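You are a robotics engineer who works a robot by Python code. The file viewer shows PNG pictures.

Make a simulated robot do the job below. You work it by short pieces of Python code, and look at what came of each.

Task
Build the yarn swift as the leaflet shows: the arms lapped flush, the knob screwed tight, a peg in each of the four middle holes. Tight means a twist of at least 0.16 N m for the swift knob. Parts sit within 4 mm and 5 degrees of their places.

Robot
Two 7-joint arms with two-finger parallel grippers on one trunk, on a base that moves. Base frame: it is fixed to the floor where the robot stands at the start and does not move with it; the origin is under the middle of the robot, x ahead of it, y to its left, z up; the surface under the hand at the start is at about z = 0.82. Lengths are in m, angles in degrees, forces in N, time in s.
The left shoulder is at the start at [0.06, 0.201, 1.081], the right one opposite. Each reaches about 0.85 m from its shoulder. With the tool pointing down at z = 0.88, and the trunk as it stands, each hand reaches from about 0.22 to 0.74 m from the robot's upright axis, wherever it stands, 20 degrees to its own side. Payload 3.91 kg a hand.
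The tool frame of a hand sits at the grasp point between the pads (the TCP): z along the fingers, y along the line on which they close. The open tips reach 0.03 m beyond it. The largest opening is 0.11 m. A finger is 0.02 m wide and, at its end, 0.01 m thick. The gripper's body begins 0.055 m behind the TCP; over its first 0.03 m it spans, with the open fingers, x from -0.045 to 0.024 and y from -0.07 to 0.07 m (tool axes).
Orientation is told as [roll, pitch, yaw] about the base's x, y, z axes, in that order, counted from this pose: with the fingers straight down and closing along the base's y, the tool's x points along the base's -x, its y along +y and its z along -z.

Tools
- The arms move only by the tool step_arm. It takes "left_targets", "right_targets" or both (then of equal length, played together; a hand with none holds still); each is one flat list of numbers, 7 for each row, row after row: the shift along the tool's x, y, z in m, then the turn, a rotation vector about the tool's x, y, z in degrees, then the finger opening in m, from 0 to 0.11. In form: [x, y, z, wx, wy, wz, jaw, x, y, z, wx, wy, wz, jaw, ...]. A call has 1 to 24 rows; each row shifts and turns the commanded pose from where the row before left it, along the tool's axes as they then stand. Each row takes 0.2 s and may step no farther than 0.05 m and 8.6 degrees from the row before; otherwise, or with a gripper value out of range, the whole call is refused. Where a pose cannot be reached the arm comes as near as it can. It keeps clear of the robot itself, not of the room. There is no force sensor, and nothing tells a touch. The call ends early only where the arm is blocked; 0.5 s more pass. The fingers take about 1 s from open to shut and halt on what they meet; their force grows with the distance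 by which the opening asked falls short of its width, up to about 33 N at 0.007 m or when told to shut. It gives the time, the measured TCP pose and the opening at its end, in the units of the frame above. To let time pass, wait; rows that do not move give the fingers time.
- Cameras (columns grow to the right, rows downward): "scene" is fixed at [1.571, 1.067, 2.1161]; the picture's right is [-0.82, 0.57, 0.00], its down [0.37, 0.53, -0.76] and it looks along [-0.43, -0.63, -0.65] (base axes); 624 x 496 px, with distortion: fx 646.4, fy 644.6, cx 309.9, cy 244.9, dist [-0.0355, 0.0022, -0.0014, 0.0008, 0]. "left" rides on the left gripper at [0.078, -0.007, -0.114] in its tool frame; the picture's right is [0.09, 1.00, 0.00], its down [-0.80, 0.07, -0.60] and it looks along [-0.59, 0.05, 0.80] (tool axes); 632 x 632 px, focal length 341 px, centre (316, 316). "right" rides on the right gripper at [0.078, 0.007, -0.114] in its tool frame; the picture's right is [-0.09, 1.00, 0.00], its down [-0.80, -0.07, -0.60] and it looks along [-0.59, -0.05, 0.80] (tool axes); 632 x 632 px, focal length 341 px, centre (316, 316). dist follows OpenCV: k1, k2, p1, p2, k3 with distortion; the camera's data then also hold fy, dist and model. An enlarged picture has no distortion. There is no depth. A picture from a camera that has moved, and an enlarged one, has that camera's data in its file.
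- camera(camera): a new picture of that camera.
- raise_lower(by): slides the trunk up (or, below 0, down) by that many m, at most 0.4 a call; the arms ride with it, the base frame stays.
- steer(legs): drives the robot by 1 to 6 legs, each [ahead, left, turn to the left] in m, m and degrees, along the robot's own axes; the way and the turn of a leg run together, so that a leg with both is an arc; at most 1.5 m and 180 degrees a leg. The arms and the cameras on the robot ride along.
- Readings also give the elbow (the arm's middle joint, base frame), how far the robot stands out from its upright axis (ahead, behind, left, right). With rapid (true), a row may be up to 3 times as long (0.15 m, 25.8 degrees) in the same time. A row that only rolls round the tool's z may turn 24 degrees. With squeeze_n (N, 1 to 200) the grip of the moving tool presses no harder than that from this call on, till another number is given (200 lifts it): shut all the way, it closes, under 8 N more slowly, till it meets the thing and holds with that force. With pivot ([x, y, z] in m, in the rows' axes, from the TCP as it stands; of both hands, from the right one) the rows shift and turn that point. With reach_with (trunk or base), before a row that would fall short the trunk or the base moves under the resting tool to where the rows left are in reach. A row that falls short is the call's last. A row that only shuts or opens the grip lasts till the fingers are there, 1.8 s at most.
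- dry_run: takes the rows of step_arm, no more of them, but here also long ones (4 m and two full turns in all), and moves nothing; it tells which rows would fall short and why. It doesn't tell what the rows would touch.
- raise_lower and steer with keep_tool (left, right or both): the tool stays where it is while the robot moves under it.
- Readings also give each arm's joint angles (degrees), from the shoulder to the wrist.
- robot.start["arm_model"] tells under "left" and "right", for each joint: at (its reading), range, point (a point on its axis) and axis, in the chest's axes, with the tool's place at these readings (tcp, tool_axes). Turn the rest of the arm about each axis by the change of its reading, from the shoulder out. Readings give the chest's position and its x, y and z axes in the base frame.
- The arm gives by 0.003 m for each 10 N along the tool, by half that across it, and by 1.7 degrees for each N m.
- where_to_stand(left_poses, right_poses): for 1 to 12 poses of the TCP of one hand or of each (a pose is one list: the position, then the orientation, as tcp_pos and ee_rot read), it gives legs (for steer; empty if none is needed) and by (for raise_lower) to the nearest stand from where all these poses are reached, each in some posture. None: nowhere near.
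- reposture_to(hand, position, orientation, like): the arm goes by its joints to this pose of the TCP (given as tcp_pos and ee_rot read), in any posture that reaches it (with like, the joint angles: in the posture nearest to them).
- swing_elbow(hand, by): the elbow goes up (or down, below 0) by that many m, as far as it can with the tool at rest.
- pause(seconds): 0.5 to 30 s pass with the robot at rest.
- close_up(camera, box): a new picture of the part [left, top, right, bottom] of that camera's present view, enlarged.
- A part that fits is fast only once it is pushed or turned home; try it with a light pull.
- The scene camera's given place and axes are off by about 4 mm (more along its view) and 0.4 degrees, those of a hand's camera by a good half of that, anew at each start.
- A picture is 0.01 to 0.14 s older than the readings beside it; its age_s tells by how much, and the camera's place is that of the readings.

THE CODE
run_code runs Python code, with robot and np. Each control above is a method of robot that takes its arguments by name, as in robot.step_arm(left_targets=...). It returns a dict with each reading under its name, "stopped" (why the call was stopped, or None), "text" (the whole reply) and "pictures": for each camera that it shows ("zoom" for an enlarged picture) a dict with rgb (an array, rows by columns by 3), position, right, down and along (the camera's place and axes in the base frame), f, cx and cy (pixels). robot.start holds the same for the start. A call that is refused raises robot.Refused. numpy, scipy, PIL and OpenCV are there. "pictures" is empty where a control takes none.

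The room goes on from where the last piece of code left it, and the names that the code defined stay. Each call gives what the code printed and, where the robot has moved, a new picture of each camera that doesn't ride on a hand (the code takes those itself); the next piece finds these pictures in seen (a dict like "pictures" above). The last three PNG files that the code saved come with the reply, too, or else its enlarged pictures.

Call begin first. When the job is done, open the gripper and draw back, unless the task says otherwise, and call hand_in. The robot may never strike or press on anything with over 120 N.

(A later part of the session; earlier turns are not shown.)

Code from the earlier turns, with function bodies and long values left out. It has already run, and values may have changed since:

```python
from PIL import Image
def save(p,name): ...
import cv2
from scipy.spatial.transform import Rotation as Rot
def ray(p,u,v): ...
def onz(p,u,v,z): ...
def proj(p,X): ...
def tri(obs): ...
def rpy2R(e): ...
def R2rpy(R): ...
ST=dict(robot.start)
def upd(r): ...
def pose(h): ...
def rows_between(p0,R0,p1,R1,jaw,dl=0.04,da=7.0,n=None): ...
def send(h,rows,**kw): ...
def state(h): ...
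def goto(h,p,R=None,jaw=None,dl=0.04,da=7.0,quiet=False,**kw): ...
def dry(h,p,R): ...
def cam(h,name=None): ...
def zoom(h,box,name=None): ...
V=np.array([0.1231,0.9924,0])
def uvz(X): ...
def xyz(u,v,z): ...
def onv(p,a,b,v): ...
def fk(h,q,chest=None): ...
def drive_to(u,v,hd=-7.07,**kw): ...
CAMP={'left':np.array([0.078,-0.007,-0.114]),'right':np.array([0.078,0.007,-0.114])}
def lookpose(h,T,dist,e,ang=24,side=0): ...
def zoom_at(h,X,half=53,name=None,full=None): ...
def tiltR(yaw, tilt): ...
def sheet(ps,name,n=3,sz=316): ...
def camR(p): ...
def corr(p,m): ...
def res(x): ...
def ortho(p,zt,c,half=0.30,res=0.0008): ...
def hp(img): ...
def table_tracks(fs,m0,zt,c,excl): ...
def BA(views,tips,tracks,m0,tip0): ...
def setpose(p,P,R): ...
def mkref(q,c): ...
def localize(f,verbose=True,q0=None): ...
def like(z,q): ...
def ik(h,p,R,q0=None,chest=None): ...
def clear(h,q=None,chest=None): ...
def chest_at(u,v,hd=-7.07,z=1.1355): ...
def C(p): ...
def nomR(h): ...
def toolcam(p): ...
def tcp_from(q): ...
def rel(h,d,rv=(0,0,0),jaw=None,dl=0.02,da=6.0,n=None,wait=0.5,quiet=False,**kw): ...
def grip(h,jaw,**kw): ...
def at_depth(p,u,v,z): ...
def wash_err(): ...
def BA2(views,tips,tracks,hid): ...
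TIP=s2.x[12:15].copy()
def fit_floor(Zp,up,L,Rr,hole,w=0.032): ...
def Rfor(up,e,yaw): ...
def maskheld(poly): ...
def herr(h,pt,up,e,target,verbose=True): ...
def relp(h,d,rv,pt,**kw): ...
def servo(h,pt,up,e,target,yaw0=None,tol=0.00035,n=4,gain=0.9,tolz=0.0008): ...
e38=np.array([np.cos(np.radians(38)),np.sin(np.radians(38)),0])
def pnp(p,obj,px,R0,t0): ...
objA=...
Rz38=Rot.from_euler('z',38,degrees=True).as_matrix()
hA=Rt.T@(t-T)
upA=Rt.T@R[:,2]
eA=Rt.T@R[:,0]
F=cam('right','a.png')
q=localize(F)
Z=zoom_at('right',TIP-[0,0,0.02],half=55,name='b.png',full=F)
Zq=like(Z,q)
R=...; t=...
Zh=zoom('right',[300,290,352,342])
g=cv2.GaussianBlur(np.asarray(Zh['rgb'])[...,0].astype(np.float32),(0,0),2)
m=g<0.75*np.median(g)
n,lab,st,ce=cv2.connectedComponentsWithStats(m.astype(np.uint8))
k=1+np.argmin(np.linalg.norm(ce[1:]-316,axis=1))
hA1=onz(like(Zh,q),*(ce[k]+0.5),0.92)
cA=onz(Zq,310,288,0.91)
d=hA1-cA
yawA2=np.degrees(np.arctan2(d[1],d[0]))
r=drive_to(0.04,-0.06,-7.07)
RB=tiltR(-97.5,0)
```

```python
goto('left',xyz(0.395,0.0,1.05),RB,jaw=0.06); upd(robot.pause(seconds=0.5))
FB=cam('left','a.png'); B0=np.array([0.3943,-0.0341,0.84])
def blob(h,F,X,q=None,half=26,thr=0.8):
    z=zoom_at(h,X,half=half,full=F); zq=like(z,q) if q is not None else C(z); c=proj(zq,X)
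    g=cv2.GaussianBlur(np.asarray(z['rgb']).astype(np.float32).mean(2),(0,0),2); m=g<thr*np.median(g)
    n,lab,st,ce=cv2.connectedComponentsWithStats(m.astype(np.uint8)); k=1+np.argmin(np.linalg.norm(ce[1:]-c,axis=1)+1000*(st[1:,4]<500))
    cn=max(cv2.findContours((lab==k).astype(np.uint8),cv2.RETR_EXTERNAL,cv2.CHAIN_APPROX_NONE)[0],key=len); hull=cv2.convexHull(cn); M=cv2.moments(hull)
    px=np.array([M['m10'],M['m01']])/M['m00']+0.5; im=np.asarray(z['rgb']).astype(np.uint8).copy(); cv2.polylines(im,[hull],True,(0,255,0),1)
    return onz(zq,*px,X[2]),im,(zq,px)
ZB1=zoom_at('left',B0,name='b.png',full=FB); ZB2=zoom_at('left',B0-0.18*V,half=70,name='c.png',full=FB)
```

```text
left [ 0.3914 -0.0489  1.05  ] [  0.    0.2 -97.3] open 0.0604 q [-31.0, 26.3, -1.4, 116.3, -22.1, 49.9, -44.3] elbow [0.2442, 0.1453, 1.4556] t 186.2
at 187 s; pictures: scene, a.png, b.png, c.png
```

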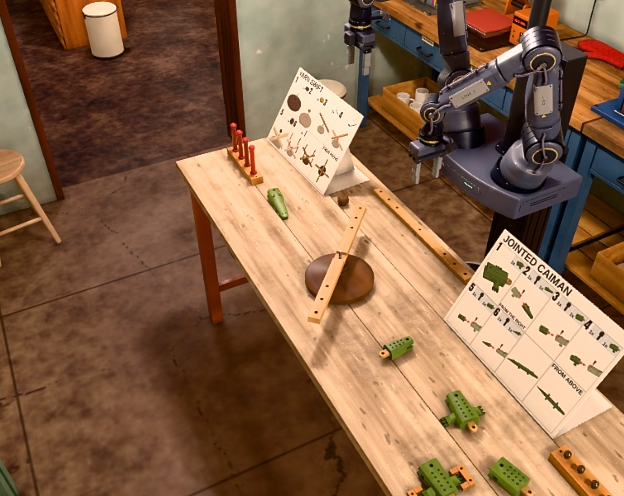

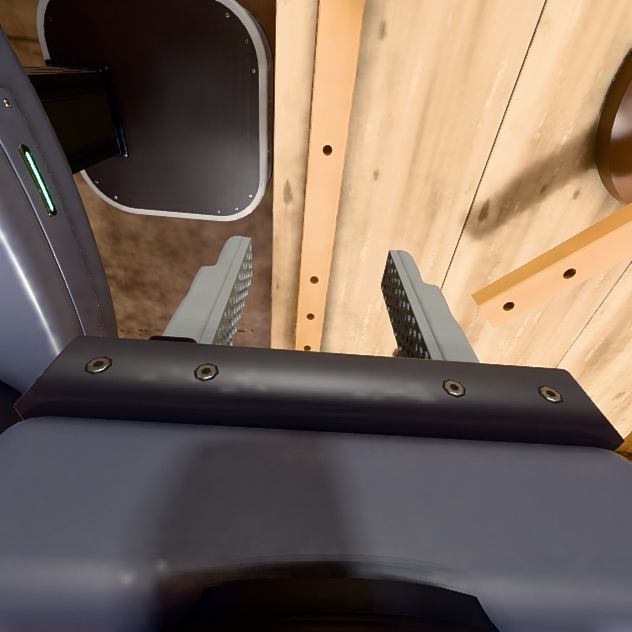

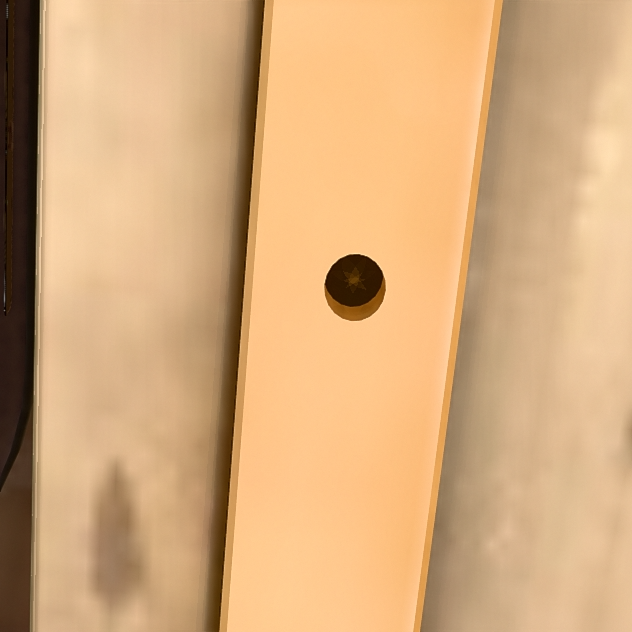

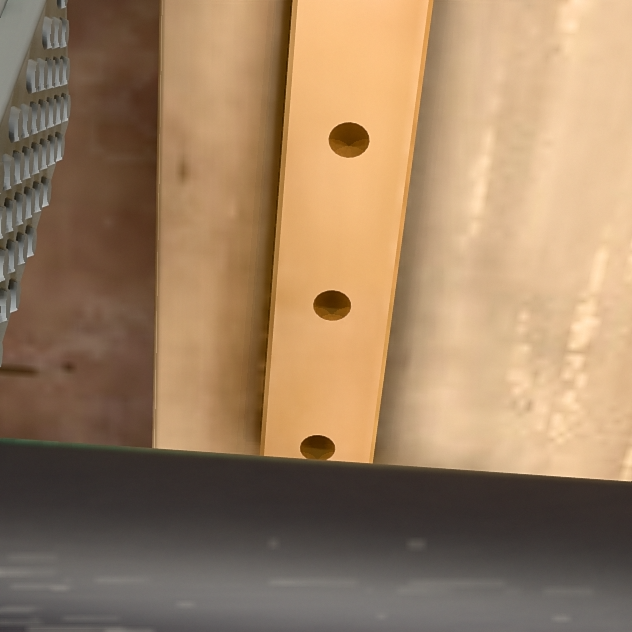

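```python
bc=onz(C(ZB1),355,287,0.84); b2=onz(C(ZB2),332,305.5,0.84); dB=b2-bc; print(bc,np.linalg.norm(dB)); dB/=np.linalg.norm(dB); yawB=np.degrees(np.arctan2(dB[1],dB[0])); print(yawB)
RB=tiltR(yawB,0); G=bc+0.032*dB
goto('left',[G[0],G[1],0.90],RB,dl=0.025); upd(robot.pause(seconds=0.5))
F=cam('left'); bc2,im,_=blob('left',F,bc,half=35); T,R=tcp_from(C(F)); print(bc2,T,R2rpy(R)); Image.fromarray(im).save('a.png')
d=bc2+0.032*dB-T; d[2]=0.8518-(T[2]+ST['left_tcp_pos'][2])/2; print(d)
if np.linalg.norm(d[:2])<0.005:
    rel('left',d,rv=np.degrees(Rot.from_matrix(RB@R.T).as_rotvec()),dl=0.012)
    grip('left',0.0,squeeze_n=200)
    FB0=cam('left'); ZB0=zoom('left',[255,130,385,260],'b.png')
    rel('left',[0,0,0.02],dl=0.005,wait=1)
    F=cam('left'); ZB=zoom('left',[255,130,385,260],'c.png')
```

```text
[ 0.3986 -0.0339  0.84  ] 0.18077865464381732
-97.39851019989118
left [ 0.3931 -0.0645  0.901 ] [  0.3  -0.1 -97.4] open 0.0604 q [-31.6, 50.8, -9.0, 117.6, -29.4, 23.1, -36.7] elbow [0.333, 0.045, 1.3924] t 188.4
[ 0.3997 -0.0353  0.84  ] [ 0.3934 -0.0657  0.9025] [  0.2601  -0.0959 -97.4696]
[ 0.0022 -0.0013 -0.05  ]
left [ 0.3954 -0.0676  0.8513] [  0.3   0.  -97.4] open 0.0604 q [-31.5, 59.8, -11.6, 115.1, -30.9, 16.1, -34.9] elbow [0.3509, 0.0121, 1.3556] t 190.7
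left [ 0.3944 -0.0671  0.8516] [  0.   -0.2 -97.4] open 0.0317 q [-31.1, 59.7, -11.2, 115.1, -30.9, 16.4, -35.1] elbow [0.3562, 0.0119, 1.358] t 192.4
left [ 0.3967 -0.067   0.8705] [  0.1  -0.1 -97.4] open 0.0317 q [-31.1, 56.3, -10.2, 115.9, -30.5, 19.1, -35.7] elbow [0.3416, 0.0245, 1.3695] t 195.0
at 195 s; pictures: scene, a.png, b.png, c.png
```

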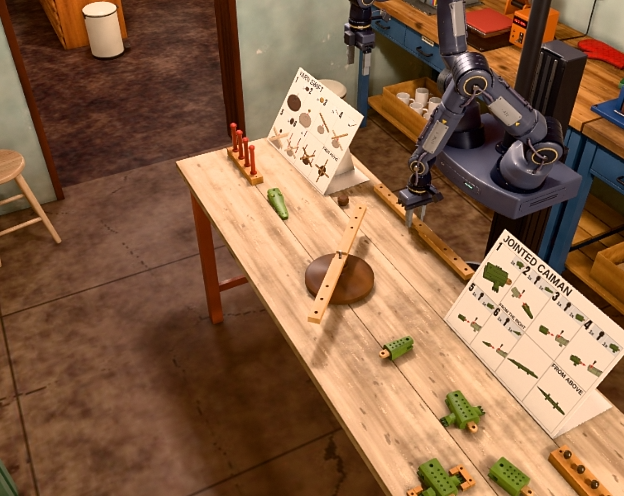

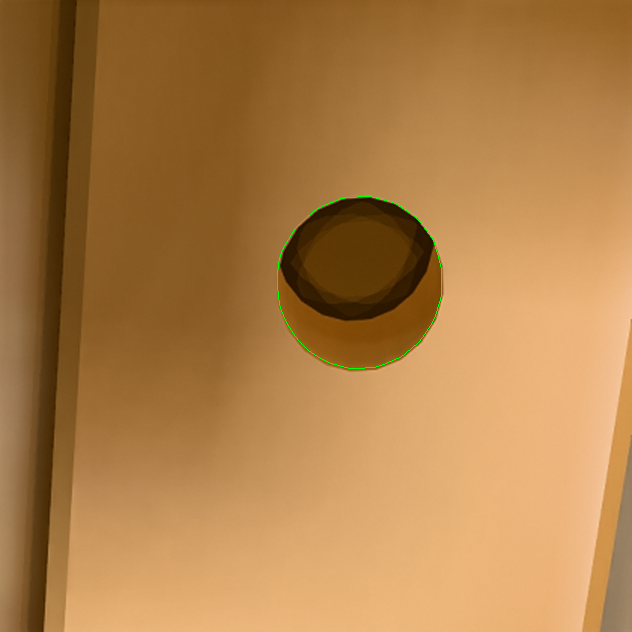

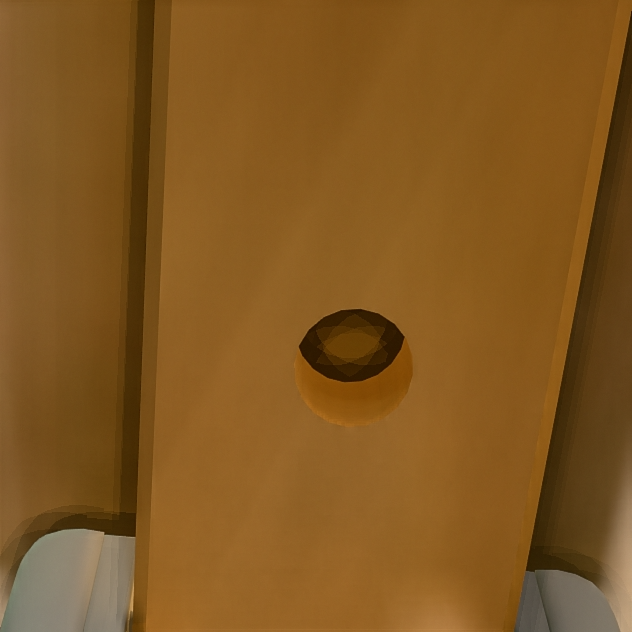

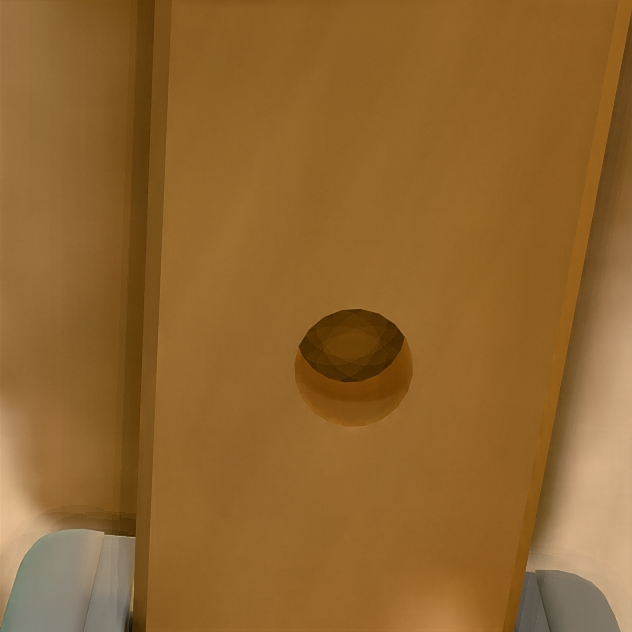

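```python
T,R=tcp_from(C(ZB0)); upB=R.T@np.array([0,0,1.]); print(upB,T)
_,eB,ww=fit_floor(ZB0,upB,[(155,0),(133,630)],[(632,10),(527,575)],(353.5,367.5)); c0=_@upB
tB=toolcam(ZB0)
def onpl(t,px,up,c):
    o,d=ray(t,*px); return o+d*(c-o@up)/(d@up)
hB=onpl(tB,(353.5,367.5),upB,c0+0.001); e2=onpl(tB,(527,575),upB,c0)-onpl(tB,(632,10),upB,c0); e2/=np.linalg.norm(e2)
print(hB,eB,e2,ww,T+R@hB); eB=(eB+e2)/2
goto('left',[0.41,-0.067,1.04],RB,dl=0.012)
goto('left',xyz(0.55,-0.02,1.04),RB,dl=0.015)
r=drive_to(0.14,0.0,-7.07); state('left'); print(clear('left'))
RB2=Rfor(upB,eB,-52); P=TIP+[0,0,0.04]-RB2@hB
print(dry('left',P+[0,0,0.04],RB2))
goto('left',P+[0,0,0.04],RB2,dl=0.015,da=3.5)
goto('left',P,RB2,dl=0.01); upd(robot.pause(seconds=0.5))
err,tilt,yaw,F,q=herr('left',hB,upB,eB,TIP); save(F,'a.png')
Z=zoom('left',[255,130,385,260],'b.png'); print(proj(like(Z,q),TIP))
```

```text
[-0.0044 -0.0001 -1.    ] [ 0.394  -0.0677  0.8523]
[ 0.0337 -0.0002  0.0111] [-1.     -0.0002  0.0044] [-1.      0.0028  0.0044] [np.float64(0.03193854239671585), np.float64(0.03206145760328416)] [ 0.3982 -0.0343  0.8411]
left [ 0.4099 -0.0666  1.041 ] [ -0.4   0.  -97.9] open 0.0317 q [-29.8, 30.9, -0.4, 111.5, -22.3, 50.3, -44.9] elbow [0.2673, 0.125, 1.4457] t 199.0
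left [ 0.5427 -0.0864  1.0401] [  0.2  -0.2 -97. ] open 0.0317 q [-23.0, 45.3, -1.4, 83.7, -20.3, 59.9, -56.3] elbow [0.3352, 0.0916, 1.4001] t 201.5
robot [ 0.1379 -0.0008  0.    ] -7.2
left [ 0.6488 -0.034   1.0381] [  0.2  -0.2 -97. ] open 0.0317 q [-22.9, 45.4, -1.4, 83.6, -20.3, 59.9, -56.3] elbow [0.4378, 0.1416, 1.3995] t 203.0
[0.244 0.345 0.39 ]
every row is in reach
left [ 0.7546 -0.0317  1.0296] [  0.   -0.2 -51.9] open 0.0317 q [-21.0, 60.6, -10.1, 54.4, -11.1, 70.9, -24.9] elbow [0.4865, 0.1023, 1.3383] t 206.0
left [ 0.753  -0.0347  0.9895] [  0.2  -0.2 -52. ] open 0.0317 q [-19.9, 63.4, -10.0, 56.8, -11.3, 65.6, -24.6] elbow [0.4955, 0.0975, 1.3198] t 207.6
loc n 30 d mm [ 0.0689 -0.8384  0.4853] deg [ 0.012  -0.0171  0.016 ] rms 0.136
err mm [-0.21 -1.82 40.01] tilt fix [ 0.    0.03 -0.  ] yaw -51.87
[357.4611 210.3651]
at 208 s; pictures: scene, a.png, b.png
```

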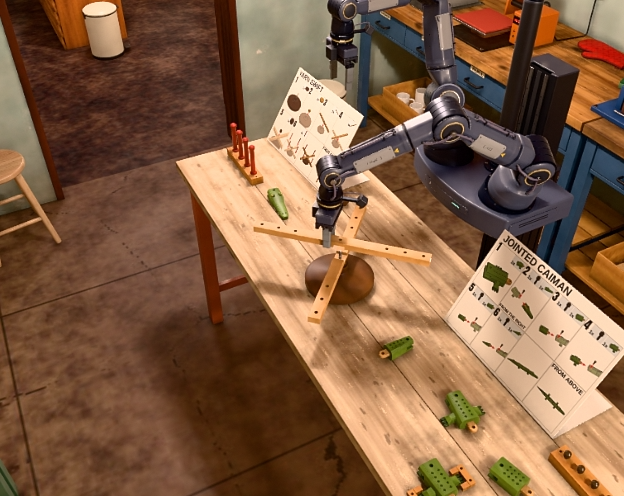

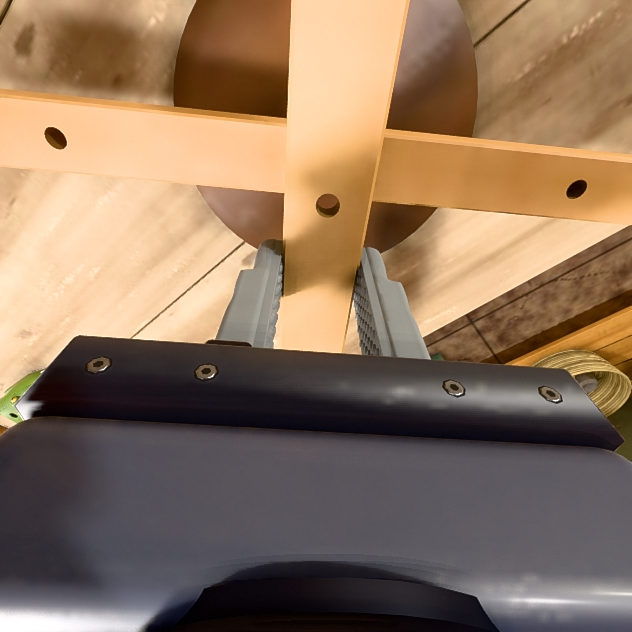

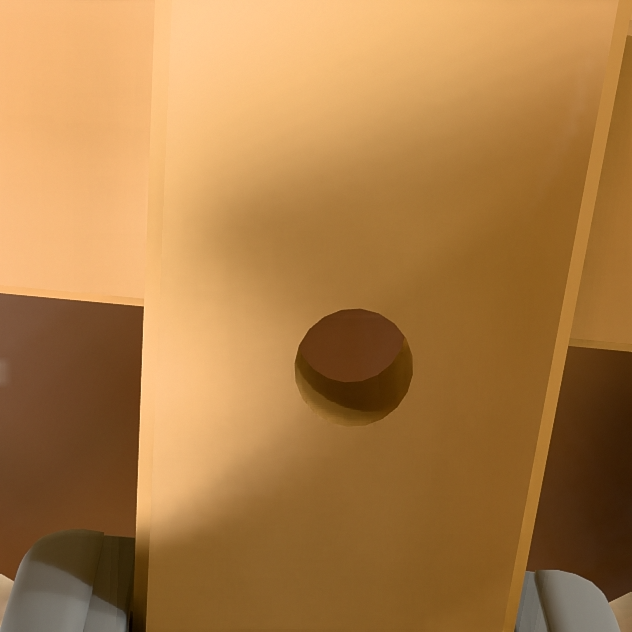

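```python
def Aholes(F,q,name=None):
    out=[];ims=[]
    for s_ in (1,-1):
        X=np.array([TIP[0],TIP[1],0.92])+s_*0.13*e38; p_,im,_=blob(F['hand'],F,X,q,half=30,thr=0.75); out.append(p_); ims.append(im)
    d=out[0]-out[1]; c=(out[0]+out[1])/2; print('A: len',round(np.linalg.norm(d),4),'yaw',round(np.degrees(np.arctan2(d[1],d[0])),2),'centre-tip mm',((c-TIP)[:2]*1000).round(2))
    if name: sheet(ims,name,n=2)
    return c,np.degrees(np.arctan2(d[1],d[0]))
cA,yA=Aholes(F,q)
err,tilt,yaw,F,q=servo('left',hB,upB,eB,TIP+[0,0,0.0125],yaw0=yA-90)
cA,yA=Aholes(F,q,'b.png')
Z=zoom('left',[298,175,358,235],'a.png'); print(proj(like(Z,q),TIP))
```

```text
A: len 0.2611 yaw 37.99 centre-tip mm [-0.01 -0.43]
loc n 30 d mm [-0.0583 -0.8961  0.4964] deg [ 0.0039 -0.0027  0.0292] rms 0.136
err mm [-0.29 -1.86 27.53] tilt fix [-0.    0.05  0.  ] yaw -51.87
err mm [ 0.51 -0.12  2.76] tilt fix [ 0.03  0.09 -0.  ] yaw -52.41
err mm [ 0.07 -0.67 -0.51] tilt fix [ 0.03  0.11 -0.  ] yaw -51.88
err mm [-0.69 -0.59  0.08] tilt fix [-0.02  0.16  0.  ] yaw -51.88
err mm [-0.66 -0.63  0.05] tilt fix [-0.03  0.15  0.  ] yaw -51.88
A: len 0.2613 yaw 37.96 centre-tip mm [-0.12 -0.7 ]
[327.7429 207.9952]
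at 213 s; pictures: scene, b.png, a.png
```

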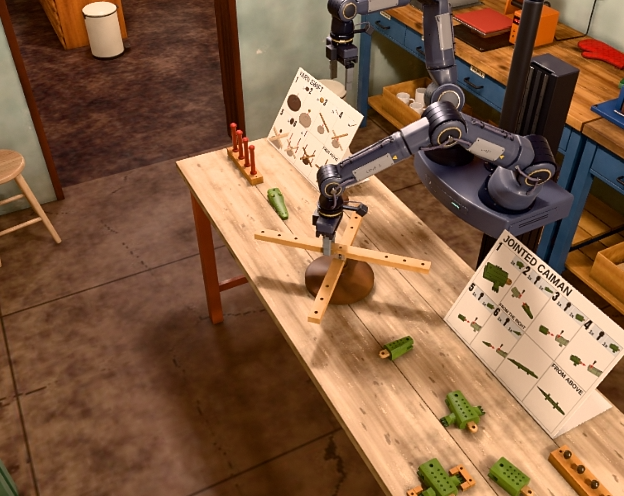

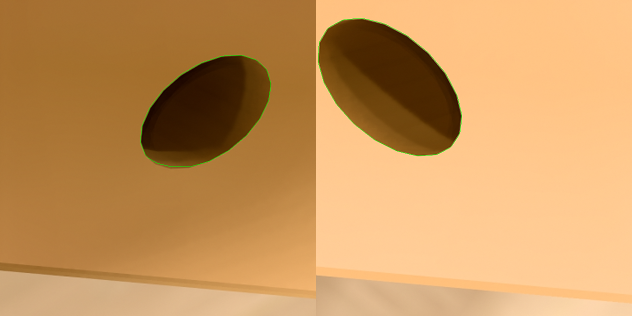

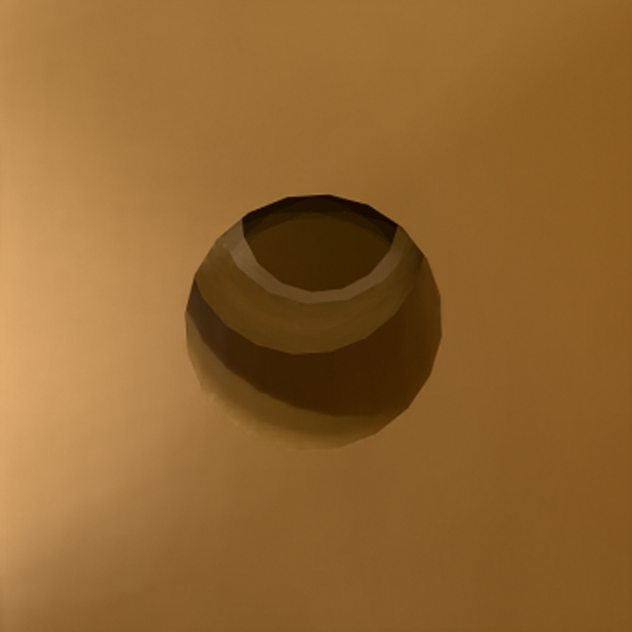

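```python
eBw=np.array([np.cos(np.radians(-52)),np.sin(np.radians(-52)),0])
rel('left',0.0003*e38+0.0002*eBw+[0,0,-0.007],dl=0.0015,quiet=True)
err,tilt,yaw,F,q=herr('left',hB,upB,eB,TIP); cA,yA=Aholes(F,q)
Z=zoom('left',[298,175,358,235],'a.png'); print(proj(like(Z,q),TIP))
zoom('scene',[298,215,382,298],'b.png')
```

```text
loc n 18 d mm [ 0.4334 -0.6074  0.2528] deg [-0.0529 -0.0715  0.0127] rms 0.109
err mm [-0.2   1.34  5.63] tilt fix [ 0.11  0.02 -0.  ] yaw -51.96
A: len 0.2591 yaw 38.1 centre-tip mm [0.87 0.02]
[287.07   299.8779]
at 215 s; pictures: scene, a.png, b.png
```

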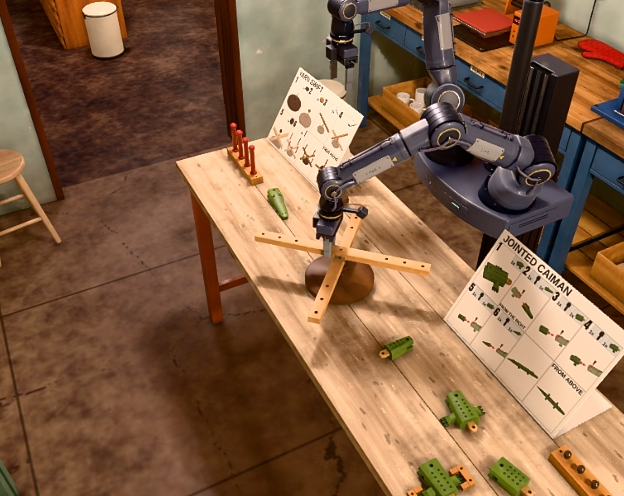

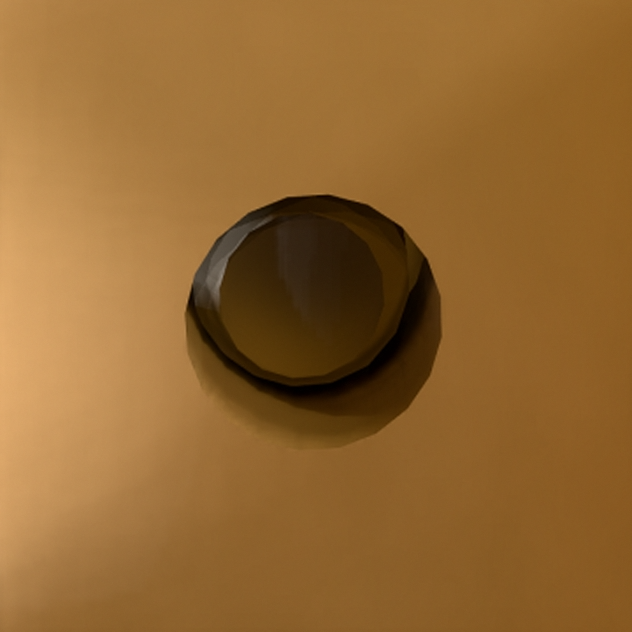

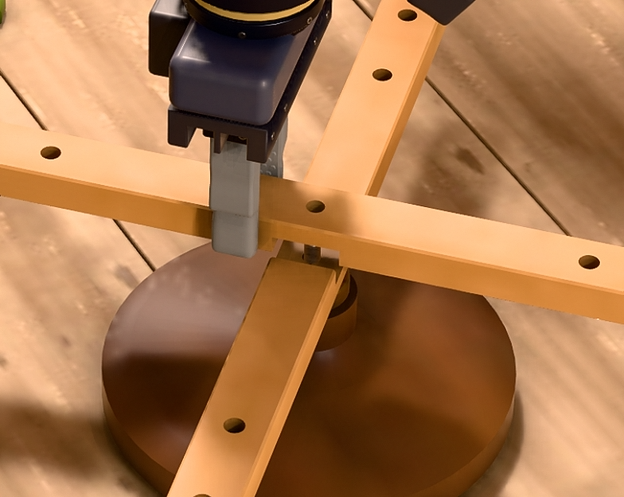

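```python
def relA(h='left',pt=None,up=None,e=None,name=None):
    F=cam(h); q=C(F); rs=[]; ims=[]
    for s_ in (1,-1):
        X=np.array([TIP[0],TIP[1],0.9205])+s_*0.13*e38; p_,im,(zq,px)=blob(h,F,X,None,half=40,thr=0.75); rs.append(p_); ims.append(im)
    o=q['position']; k=0.26/np.linalg.norm(rs[0]-rs[1]); a,b=[o+(r-o)*k for r in rs]; c=(a+b)/2; ya=np.degrees(np.arctan2(*(a-b)[1::-1]))
    T,R=tcp_from(q); d=T+R@hB-c; ee=R@eB; yb=np.degrees(np.arctan2(ee[1],ee[0])); tilt=np.degrees(np.cross(R@upB,[0,0,1.]))
    print('B-A: along eB %.2f along eA %.2f up %.2f mm; yawA %.2f, square err %.2f'%(d@eBw*1000,d@e38*1000,d[2]*1000,ya,yb-ya+90),'tiltfix',tilt.round(2))
    if name: sheet(ims,name,n=2)
    return d,yb-ya+90,tilt
d,dy,tilt=relA(name='a.png')
```

```text
B-A: along eB -1.83 along eA -0.16 up 23.42 mm; yawA 38.14, square err -0.04 tiltfix [ 0.03  0.02 -0.  ]
at 215 s; pictures: a.png
```

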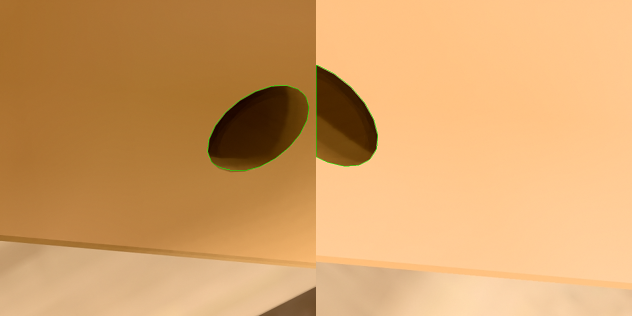

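```python
from scipy.ndimage import map_coordinates
def edge_off(zq,P,n,span=0.0025,N=101,along=None,L=0.004):
    # strongest edges across direction n at point P (world); returns offsets, strengths
    s=np.linspace(-span,span,N); img=np.asarray(zq['rgb']).astype(np.float32); pr=np.zeros((N,3))
    for a in np.linspace(-L,L,15):
        px=np.array([proj(zq,P+n*t+along*a) for t in s])-0.5
        pr+=np.stack([map_coordinates(img[...,c],[px[:,1],px[:,0]],order=1,mode='nearest') for c in range(3)],1)/15
    g=np.linalg.norm(np.gradient(pr,axis=0),axis=1); i=np.argmax(g); return s[i],g[i]
def relA2(name=None):
    F=cam('left'); q=C(F); ims=[]; out={}
    c0=np.array([TIP[0],TIP[1],0.9195])
    for s_ in (1,-1):
        z=zoom_at('left',c0+s_*0.04*e38,half=60,full=F); zq=C(z); ims.append(z)
        out[s_]=(edge_off(zq,c0+s_*0.04*e38+0.016*eBw,eBw,along=e38),edge_off(zq,c0+s_*0.04*e38-0.016*eBw-[0,0,0.018],eBw,along=e38))
    T,R=tcp_from(q); d=T+R@hB-c0; offs=[out[s][0][0] for s in (1,-1)]
    print('A near edge off mm',np.round(offs,5)*1000,'far',[round(out[s][1][0]*1000,2) for s in (1,-1)],'B hole rel A along eB %.2f, height over A top %.2f'%((d@eBw-np.mean(offs))*1000,(d[2]-0.001)*1000))
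    if name: sheet(ims,name,n=2,sz=474)
relA2()
rel('left',0.0007*eBw-0.0003*e38,quiet=True)
relA2('b.png'); Z=zoom('left',[298,175,358,235],'a.png')
```

```text
A near edge off mm [-0.95 -1.  ] far [np.float64(-0.8), np.float64(2.45)] B hole rel A along eB -1.08, height over A top 22.11
A near edge off mm [-0.9  -0.95] far [np.float64(-0.75), np.float64(2.45)] B hole rel A along eB -0.73, height over A top 21.71
at 215 s; pictures: scene, b.png, a.png
```

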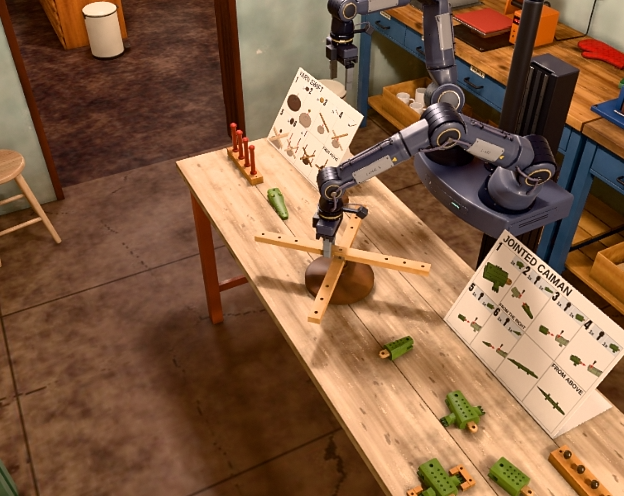

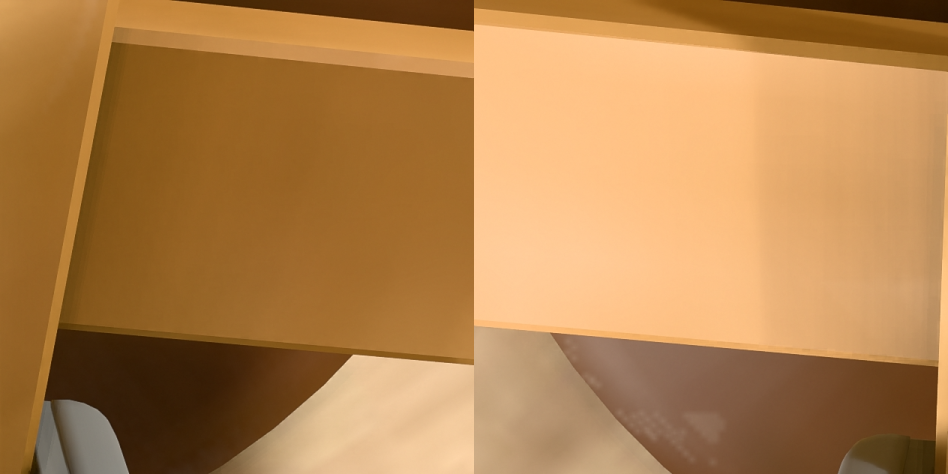

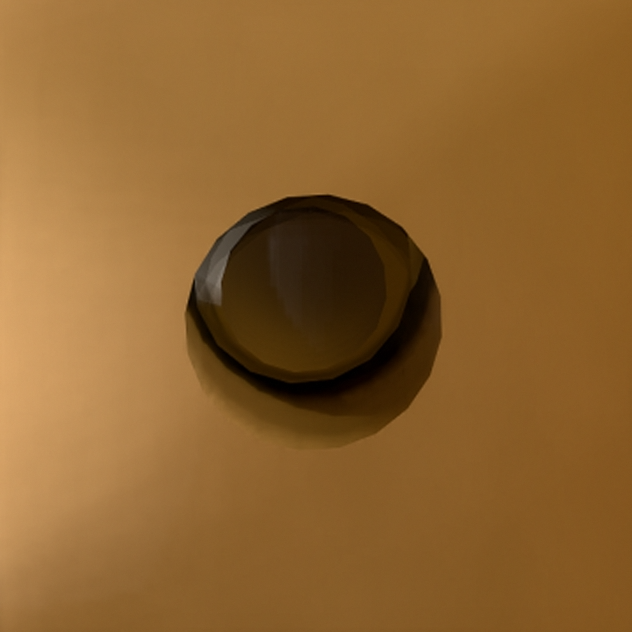

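```python
rel('left',0.0005*eBw-0.0002*e38,quiet=True)
relA2(); Z=zoom('left',[298,175,358,235],'a.png')
rel('left',[0,0,-0.0045],dl=0.001,quiet=True)
relA2(); Z=zoom('left',[255,130,385,260],'b.png')
zoom('scene',[298,215,382,298],'c.png')
```

```text
A near edge off mm [-0.9  -0.95] far [np.float64(-0.75), np.float64(2.45)] B hole rel A along eB -0.72, height over A top 21.71
A near edge off mm [0.75 0.55] far [np.float64(0.75), np.float64(0.55)] B hole rel A along eB -0.01, height over A top 17.81
at 218 s; pictures: scene, a.png, b.png, c.png
```

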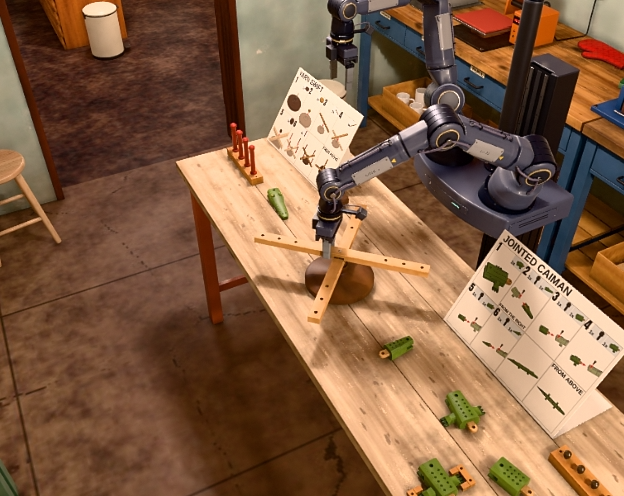

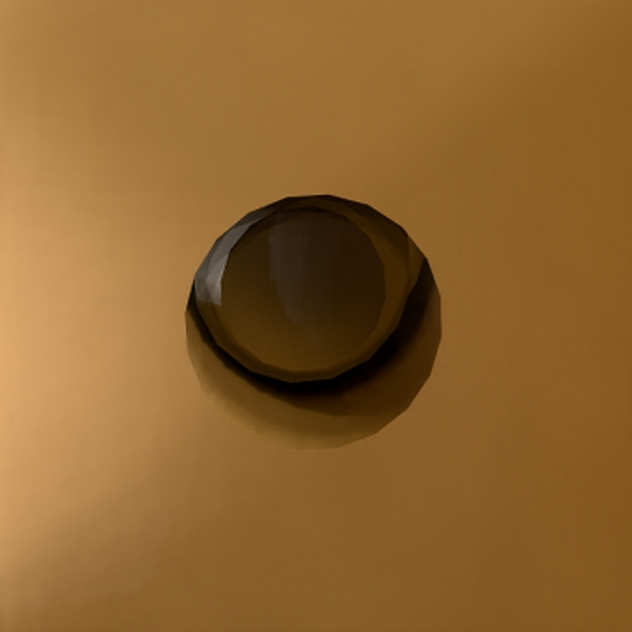

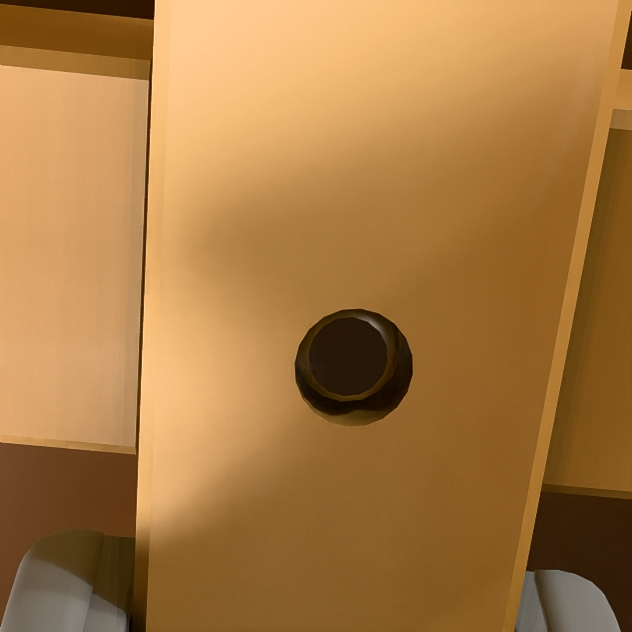

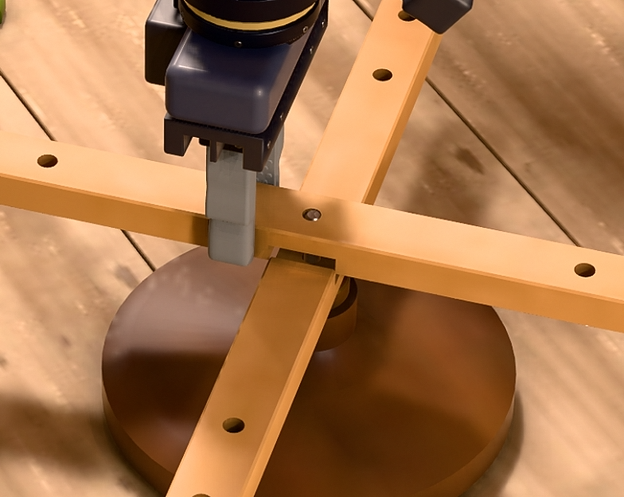

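```python
def Bedge():
    z=zoom('left',[255,130,385,260]); t=toolcam(z); ey=np.cross(upB,eB); o=[]
    for a in (-0.018,):
        for s_ in (1,-1):
            P=hB+a*eB+s_*0.016*ey-0.001*upB; o.append(edge_off(t,P,s_*ey,span=0.0018,along=eB,L=0.002)[0]*1000)
    return z,np.round(o,2)
ims=[]
for i in range(3):
    rel('left',[0,0,-0.004],dl=0.001,quiet=True); relA2(); z,o=Bedge(); print(o); ims.append(z)
    if abs(o.sum())>0.6: print('shift?'); break
sheet(ims,'a.png',n=3); zoom('scene',[298,215,382,298],'c.png')
```

```text
A near edge off mm [ 0.   -0.35] far [np.float64(-0.25), np.float64(1.1)] B hole rel A along eB -0.37, height over A top 15.42
[ 0.   -0.11]
A near edge off mm [0.65 0.9 ] far [np.float64(1.35), np.float64(0.85)] B hole rel A along eB 0.34, height over A top 11.67
[ 0.04 -0.11]
A near edge off mm [1.05 1.45] far [np.float64(1.65), np.float64(1.4)] B hole rel A along eB 0.30, height over A top 11.78
[ 0.04 -0.11]
at 223 s; pictures: scene, a.png, c.png
```

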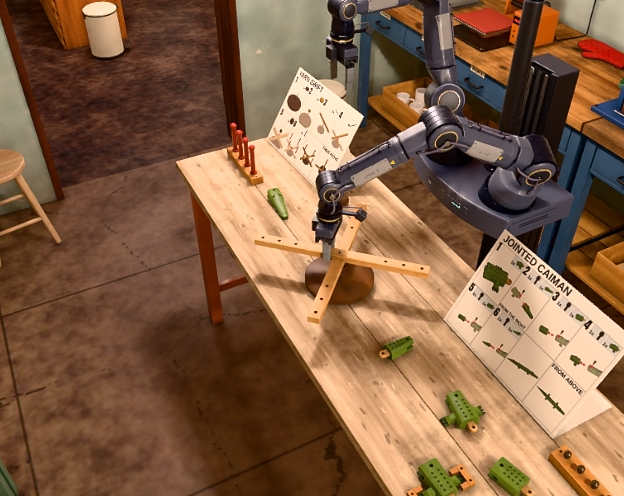

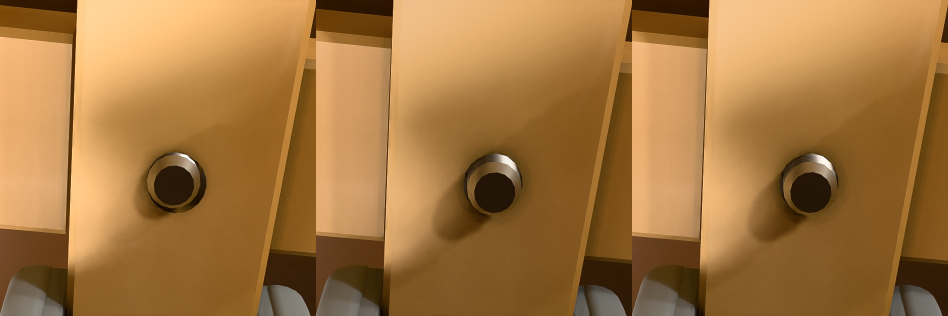

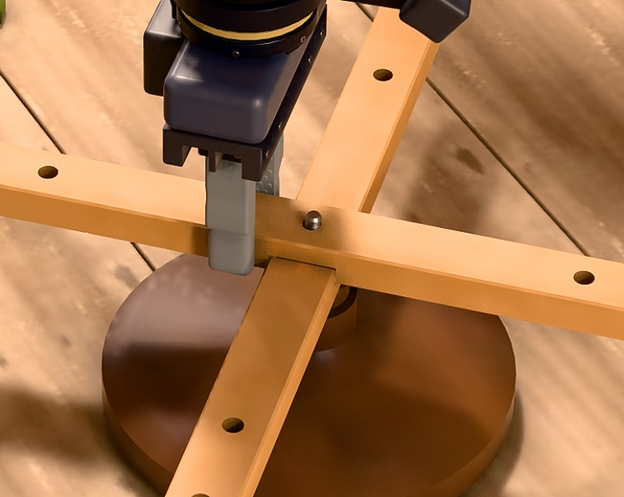

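```python
rel('left',[0,0,0.004],dl=0.001); relA2(); z=zoom('left',[255,130,385,260],'a.png')
LAP=np.array([TIP[0],TIP[1],0.922])
# right camera looks along the lower arm toward the lap, from the robot's right
for yaw,t,d in [(38,-25,0.27),(38,-20,0.28),(20,-25,0.27)]:
    p,R=lookpose('right',LAP,d,tiltR(yaw,t),30,0); qq,e=ik('right',p,R); print(yaw,t,p,uvz(p),np.linalg.norm(p-LAP),qq.round(0),round(e,2),clear('right',qq), p+R@CAMP['right'])
```

```text
left [ 0.7541 -0.0311  0.9432] [  0.    0.1 -51.9] open 0.0317 q [-18.3, 67.8, -10.1, 56.7, -11.6, 61.4, -24.6] elbow [0.5096, 0.092, 1.2982] t 224.5
A near edge off mm [-1.55 -1.25] far [np.float64(2.4), np.float64(2.0)] B hole rel A along eB 0.49, height over A top 11.35
38 -25 [ 0.6567 -0.0749  1.0065] [0.661  0.0065 1.0065] 0.13287767360632846 [ -6.  47.  21.  97. -48.  30.  11.] 0.01 [0.213 0.267 0.331] [ 0.5587 -0.1426  1.0769]
38 -20 [ 0.6568 -0.0749  1.0215] [0.661  0.0066 1.0215] 0.142835353545267 [ -6.  47.  24.  93. -45.  40.   8.] 0.0 [0.213 0.276 0.354] [ 0.564  -0.1385  1.102 ]
20 -25 [ 0.6393 -0.048   1.0065] [0.6403 0.0311 1.0065] 0.1328776736063285 [-18.  46.  14. 101. -60.  30.  47.] 0.01 [0.229 0.297 0.351] [ 0.5252 -0.0821  1.0769]
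at 225 s; pictures: scene, a.png
```

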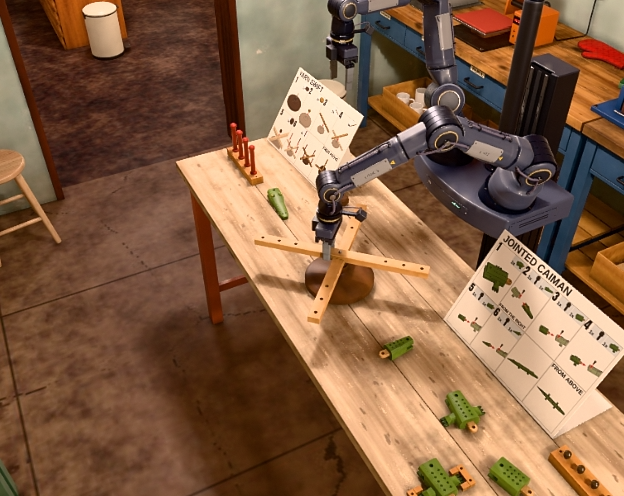

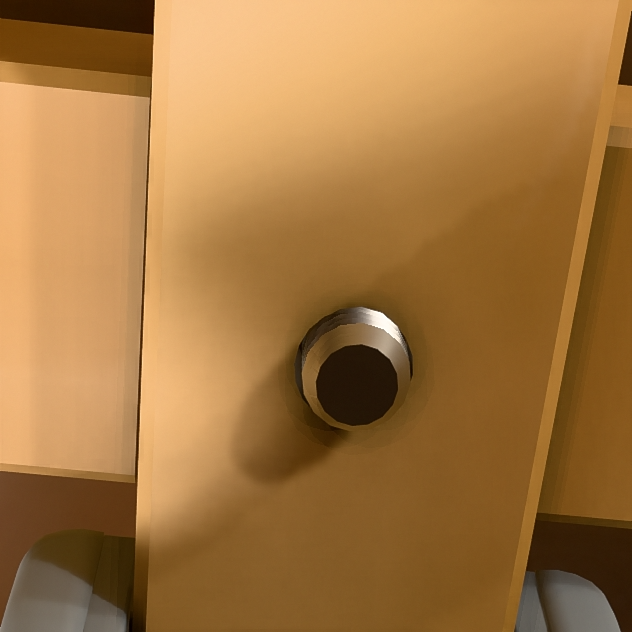

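```python
p,R=lookpose('right',LAP,0.32,tiltR(38,-25),28,0); print(p,uvz(p))
t=dry('right',p+[0,0,0.08],R); print(t)
if t.startswith('every'):
    goto('right',p+[0,0,0.08],R,jaw=0.08); goto('right',p,R,dl=0.02); upd(robot.pause(seconds=0.5))
    F=cam('right','a.png'); ZR=zoom_at('right',LAP,half=40,name='b.png',full=F)
```

```text
[ 0.6296 -0.0961  1.0442] [ 0.6367 -0.0179  1.0442]
every row is in reach
right [ 0.6286 -0.096   1.1221] [ -0.1 -25.1  38.1] open 0.0795 q [0.0, 32.0, 33.5, 97.9, -38.6, 45.5, 4.3] elbow [0.3339, -0.3388, 1.4155] t 226.9
right [ 0.6292 -0.0926  1.047 ] [ -0.2 -24.9  38. ] open 0.0795 q [-1.8, 38.3, 26.2, 102.9, -46.0, 33.9, 9.6] elbow [0.3665, -0.3315, 1.3996] t 228.9
at 229 s; pictures: scene, a.png, b.png
```

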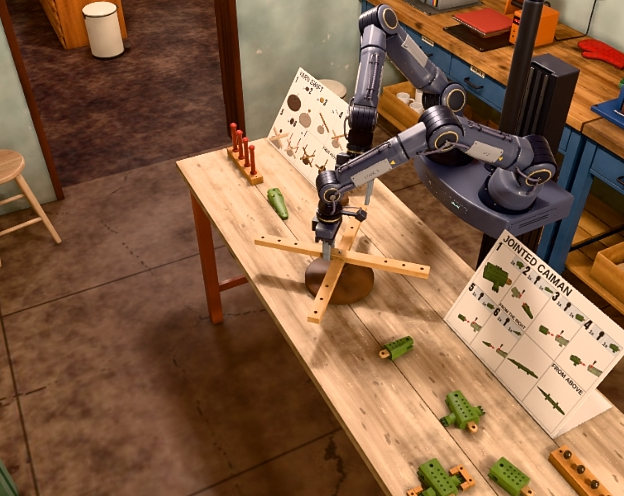

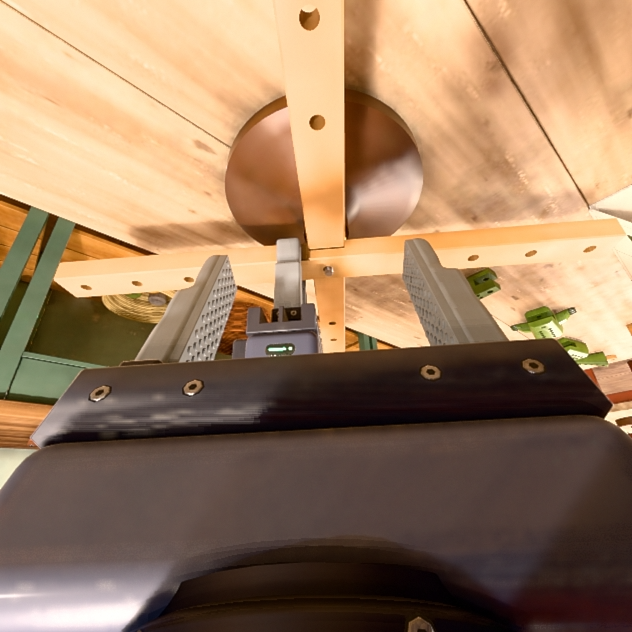

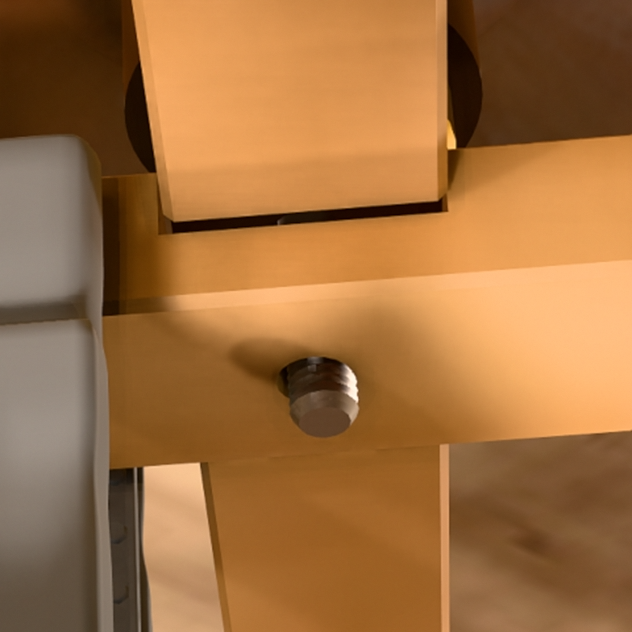

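```python
rel('left',-0.0004*eBw-0.0008*e38,quiet=True)
z=zoom('left',[255,130,385,260],'a.png'); ZR=zoom_at('right',LAP,half=40,name='b.png')
```

```text
at 230 s; pictures: scene, a.png, b.png
```

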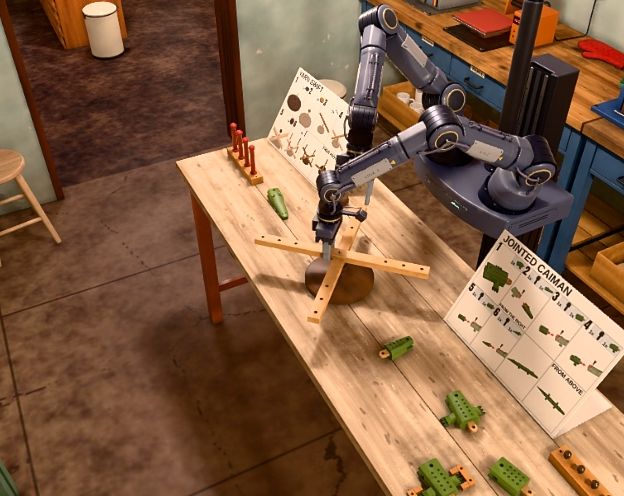

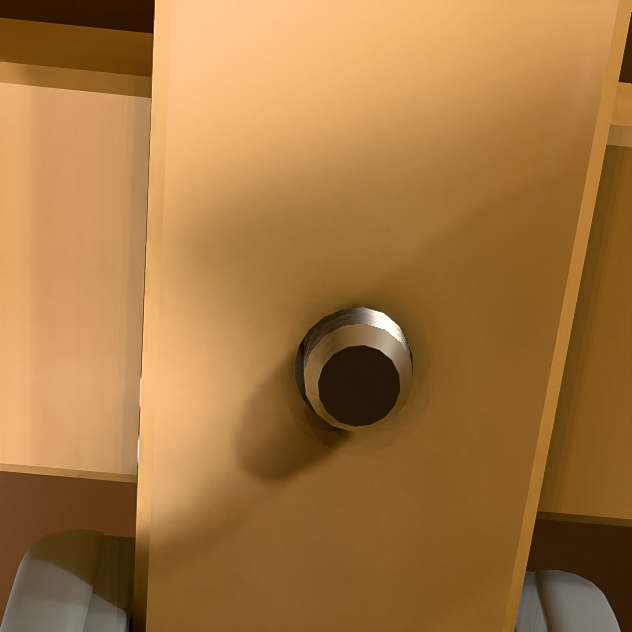

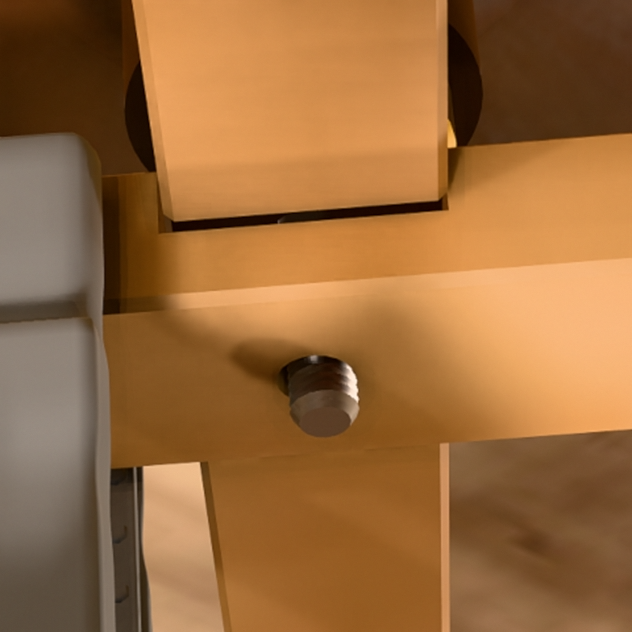

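```python
rel('left',-0.0007*eBw-0.0006*e38,quiet=True)
z=zoom('left',[255,130,385,260],'a.png'); ZR=zoom_at('right',LAP,half=40,name='b.png')
```

```text
at 231 s; pictures: scene, a.png, b.png
```

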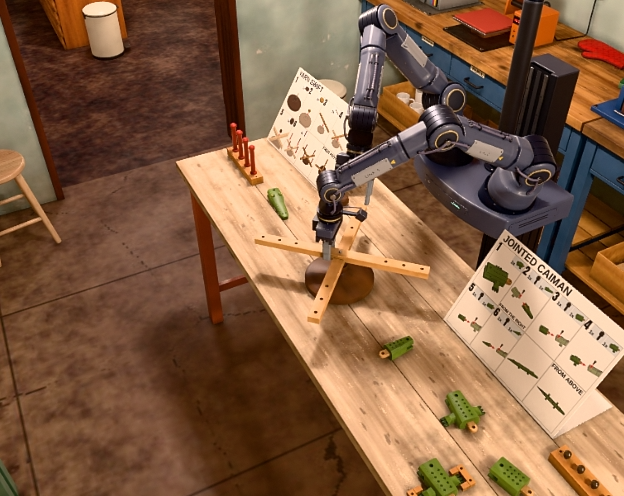

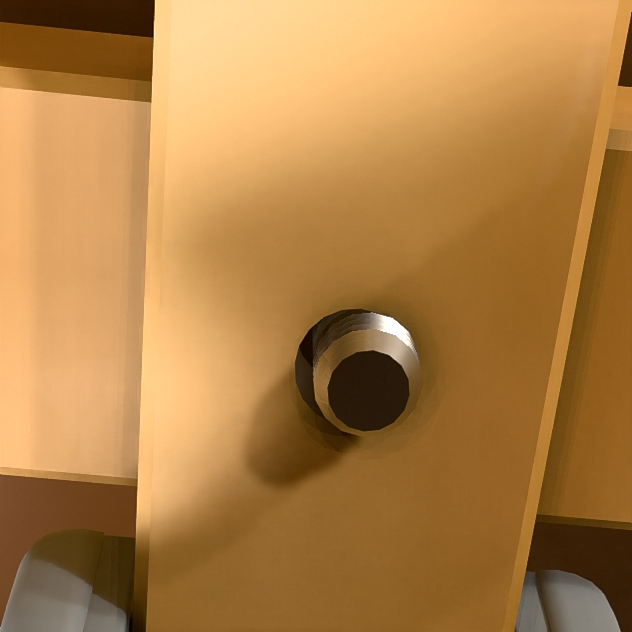

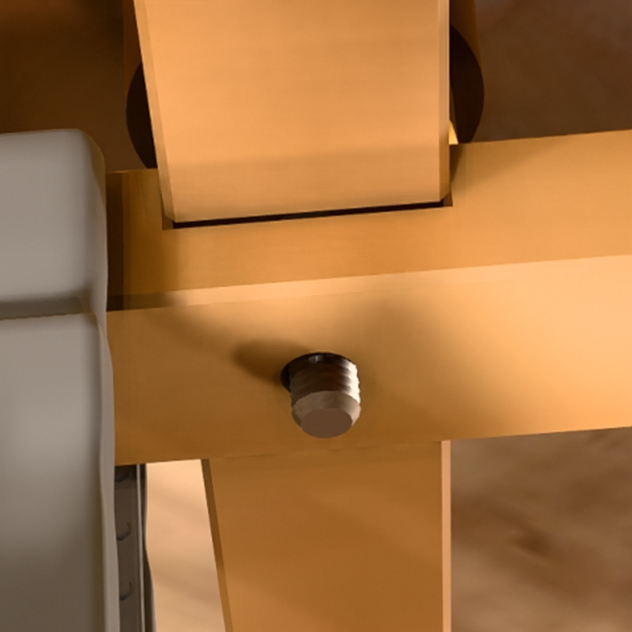

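```python
def both():
    z=zoom('left',[290,165,370,245]); F=cam('right'); zr=zoom('right',[295,225,365,295]); return z,zr
ims=[]
rel('left',0.0004*e38+[0,0,-0.0018],dl=0.0006,quiet=True); ims.append(both()); print(ST['left_tcp_pos'])
rel('left',0.0004*e38,quiet=True); ims.append(both()); print(ST['left_tcp_pos'])
sheet([i[0] for i in ims]+[i[1] for i in ims],'a.png',n=2,sz=474)
```

```text
[0.753, -0.033, 0.9436]
[0.753, -0.0329, 0.9437]
at 234 s; pictures: scene, a.png
```

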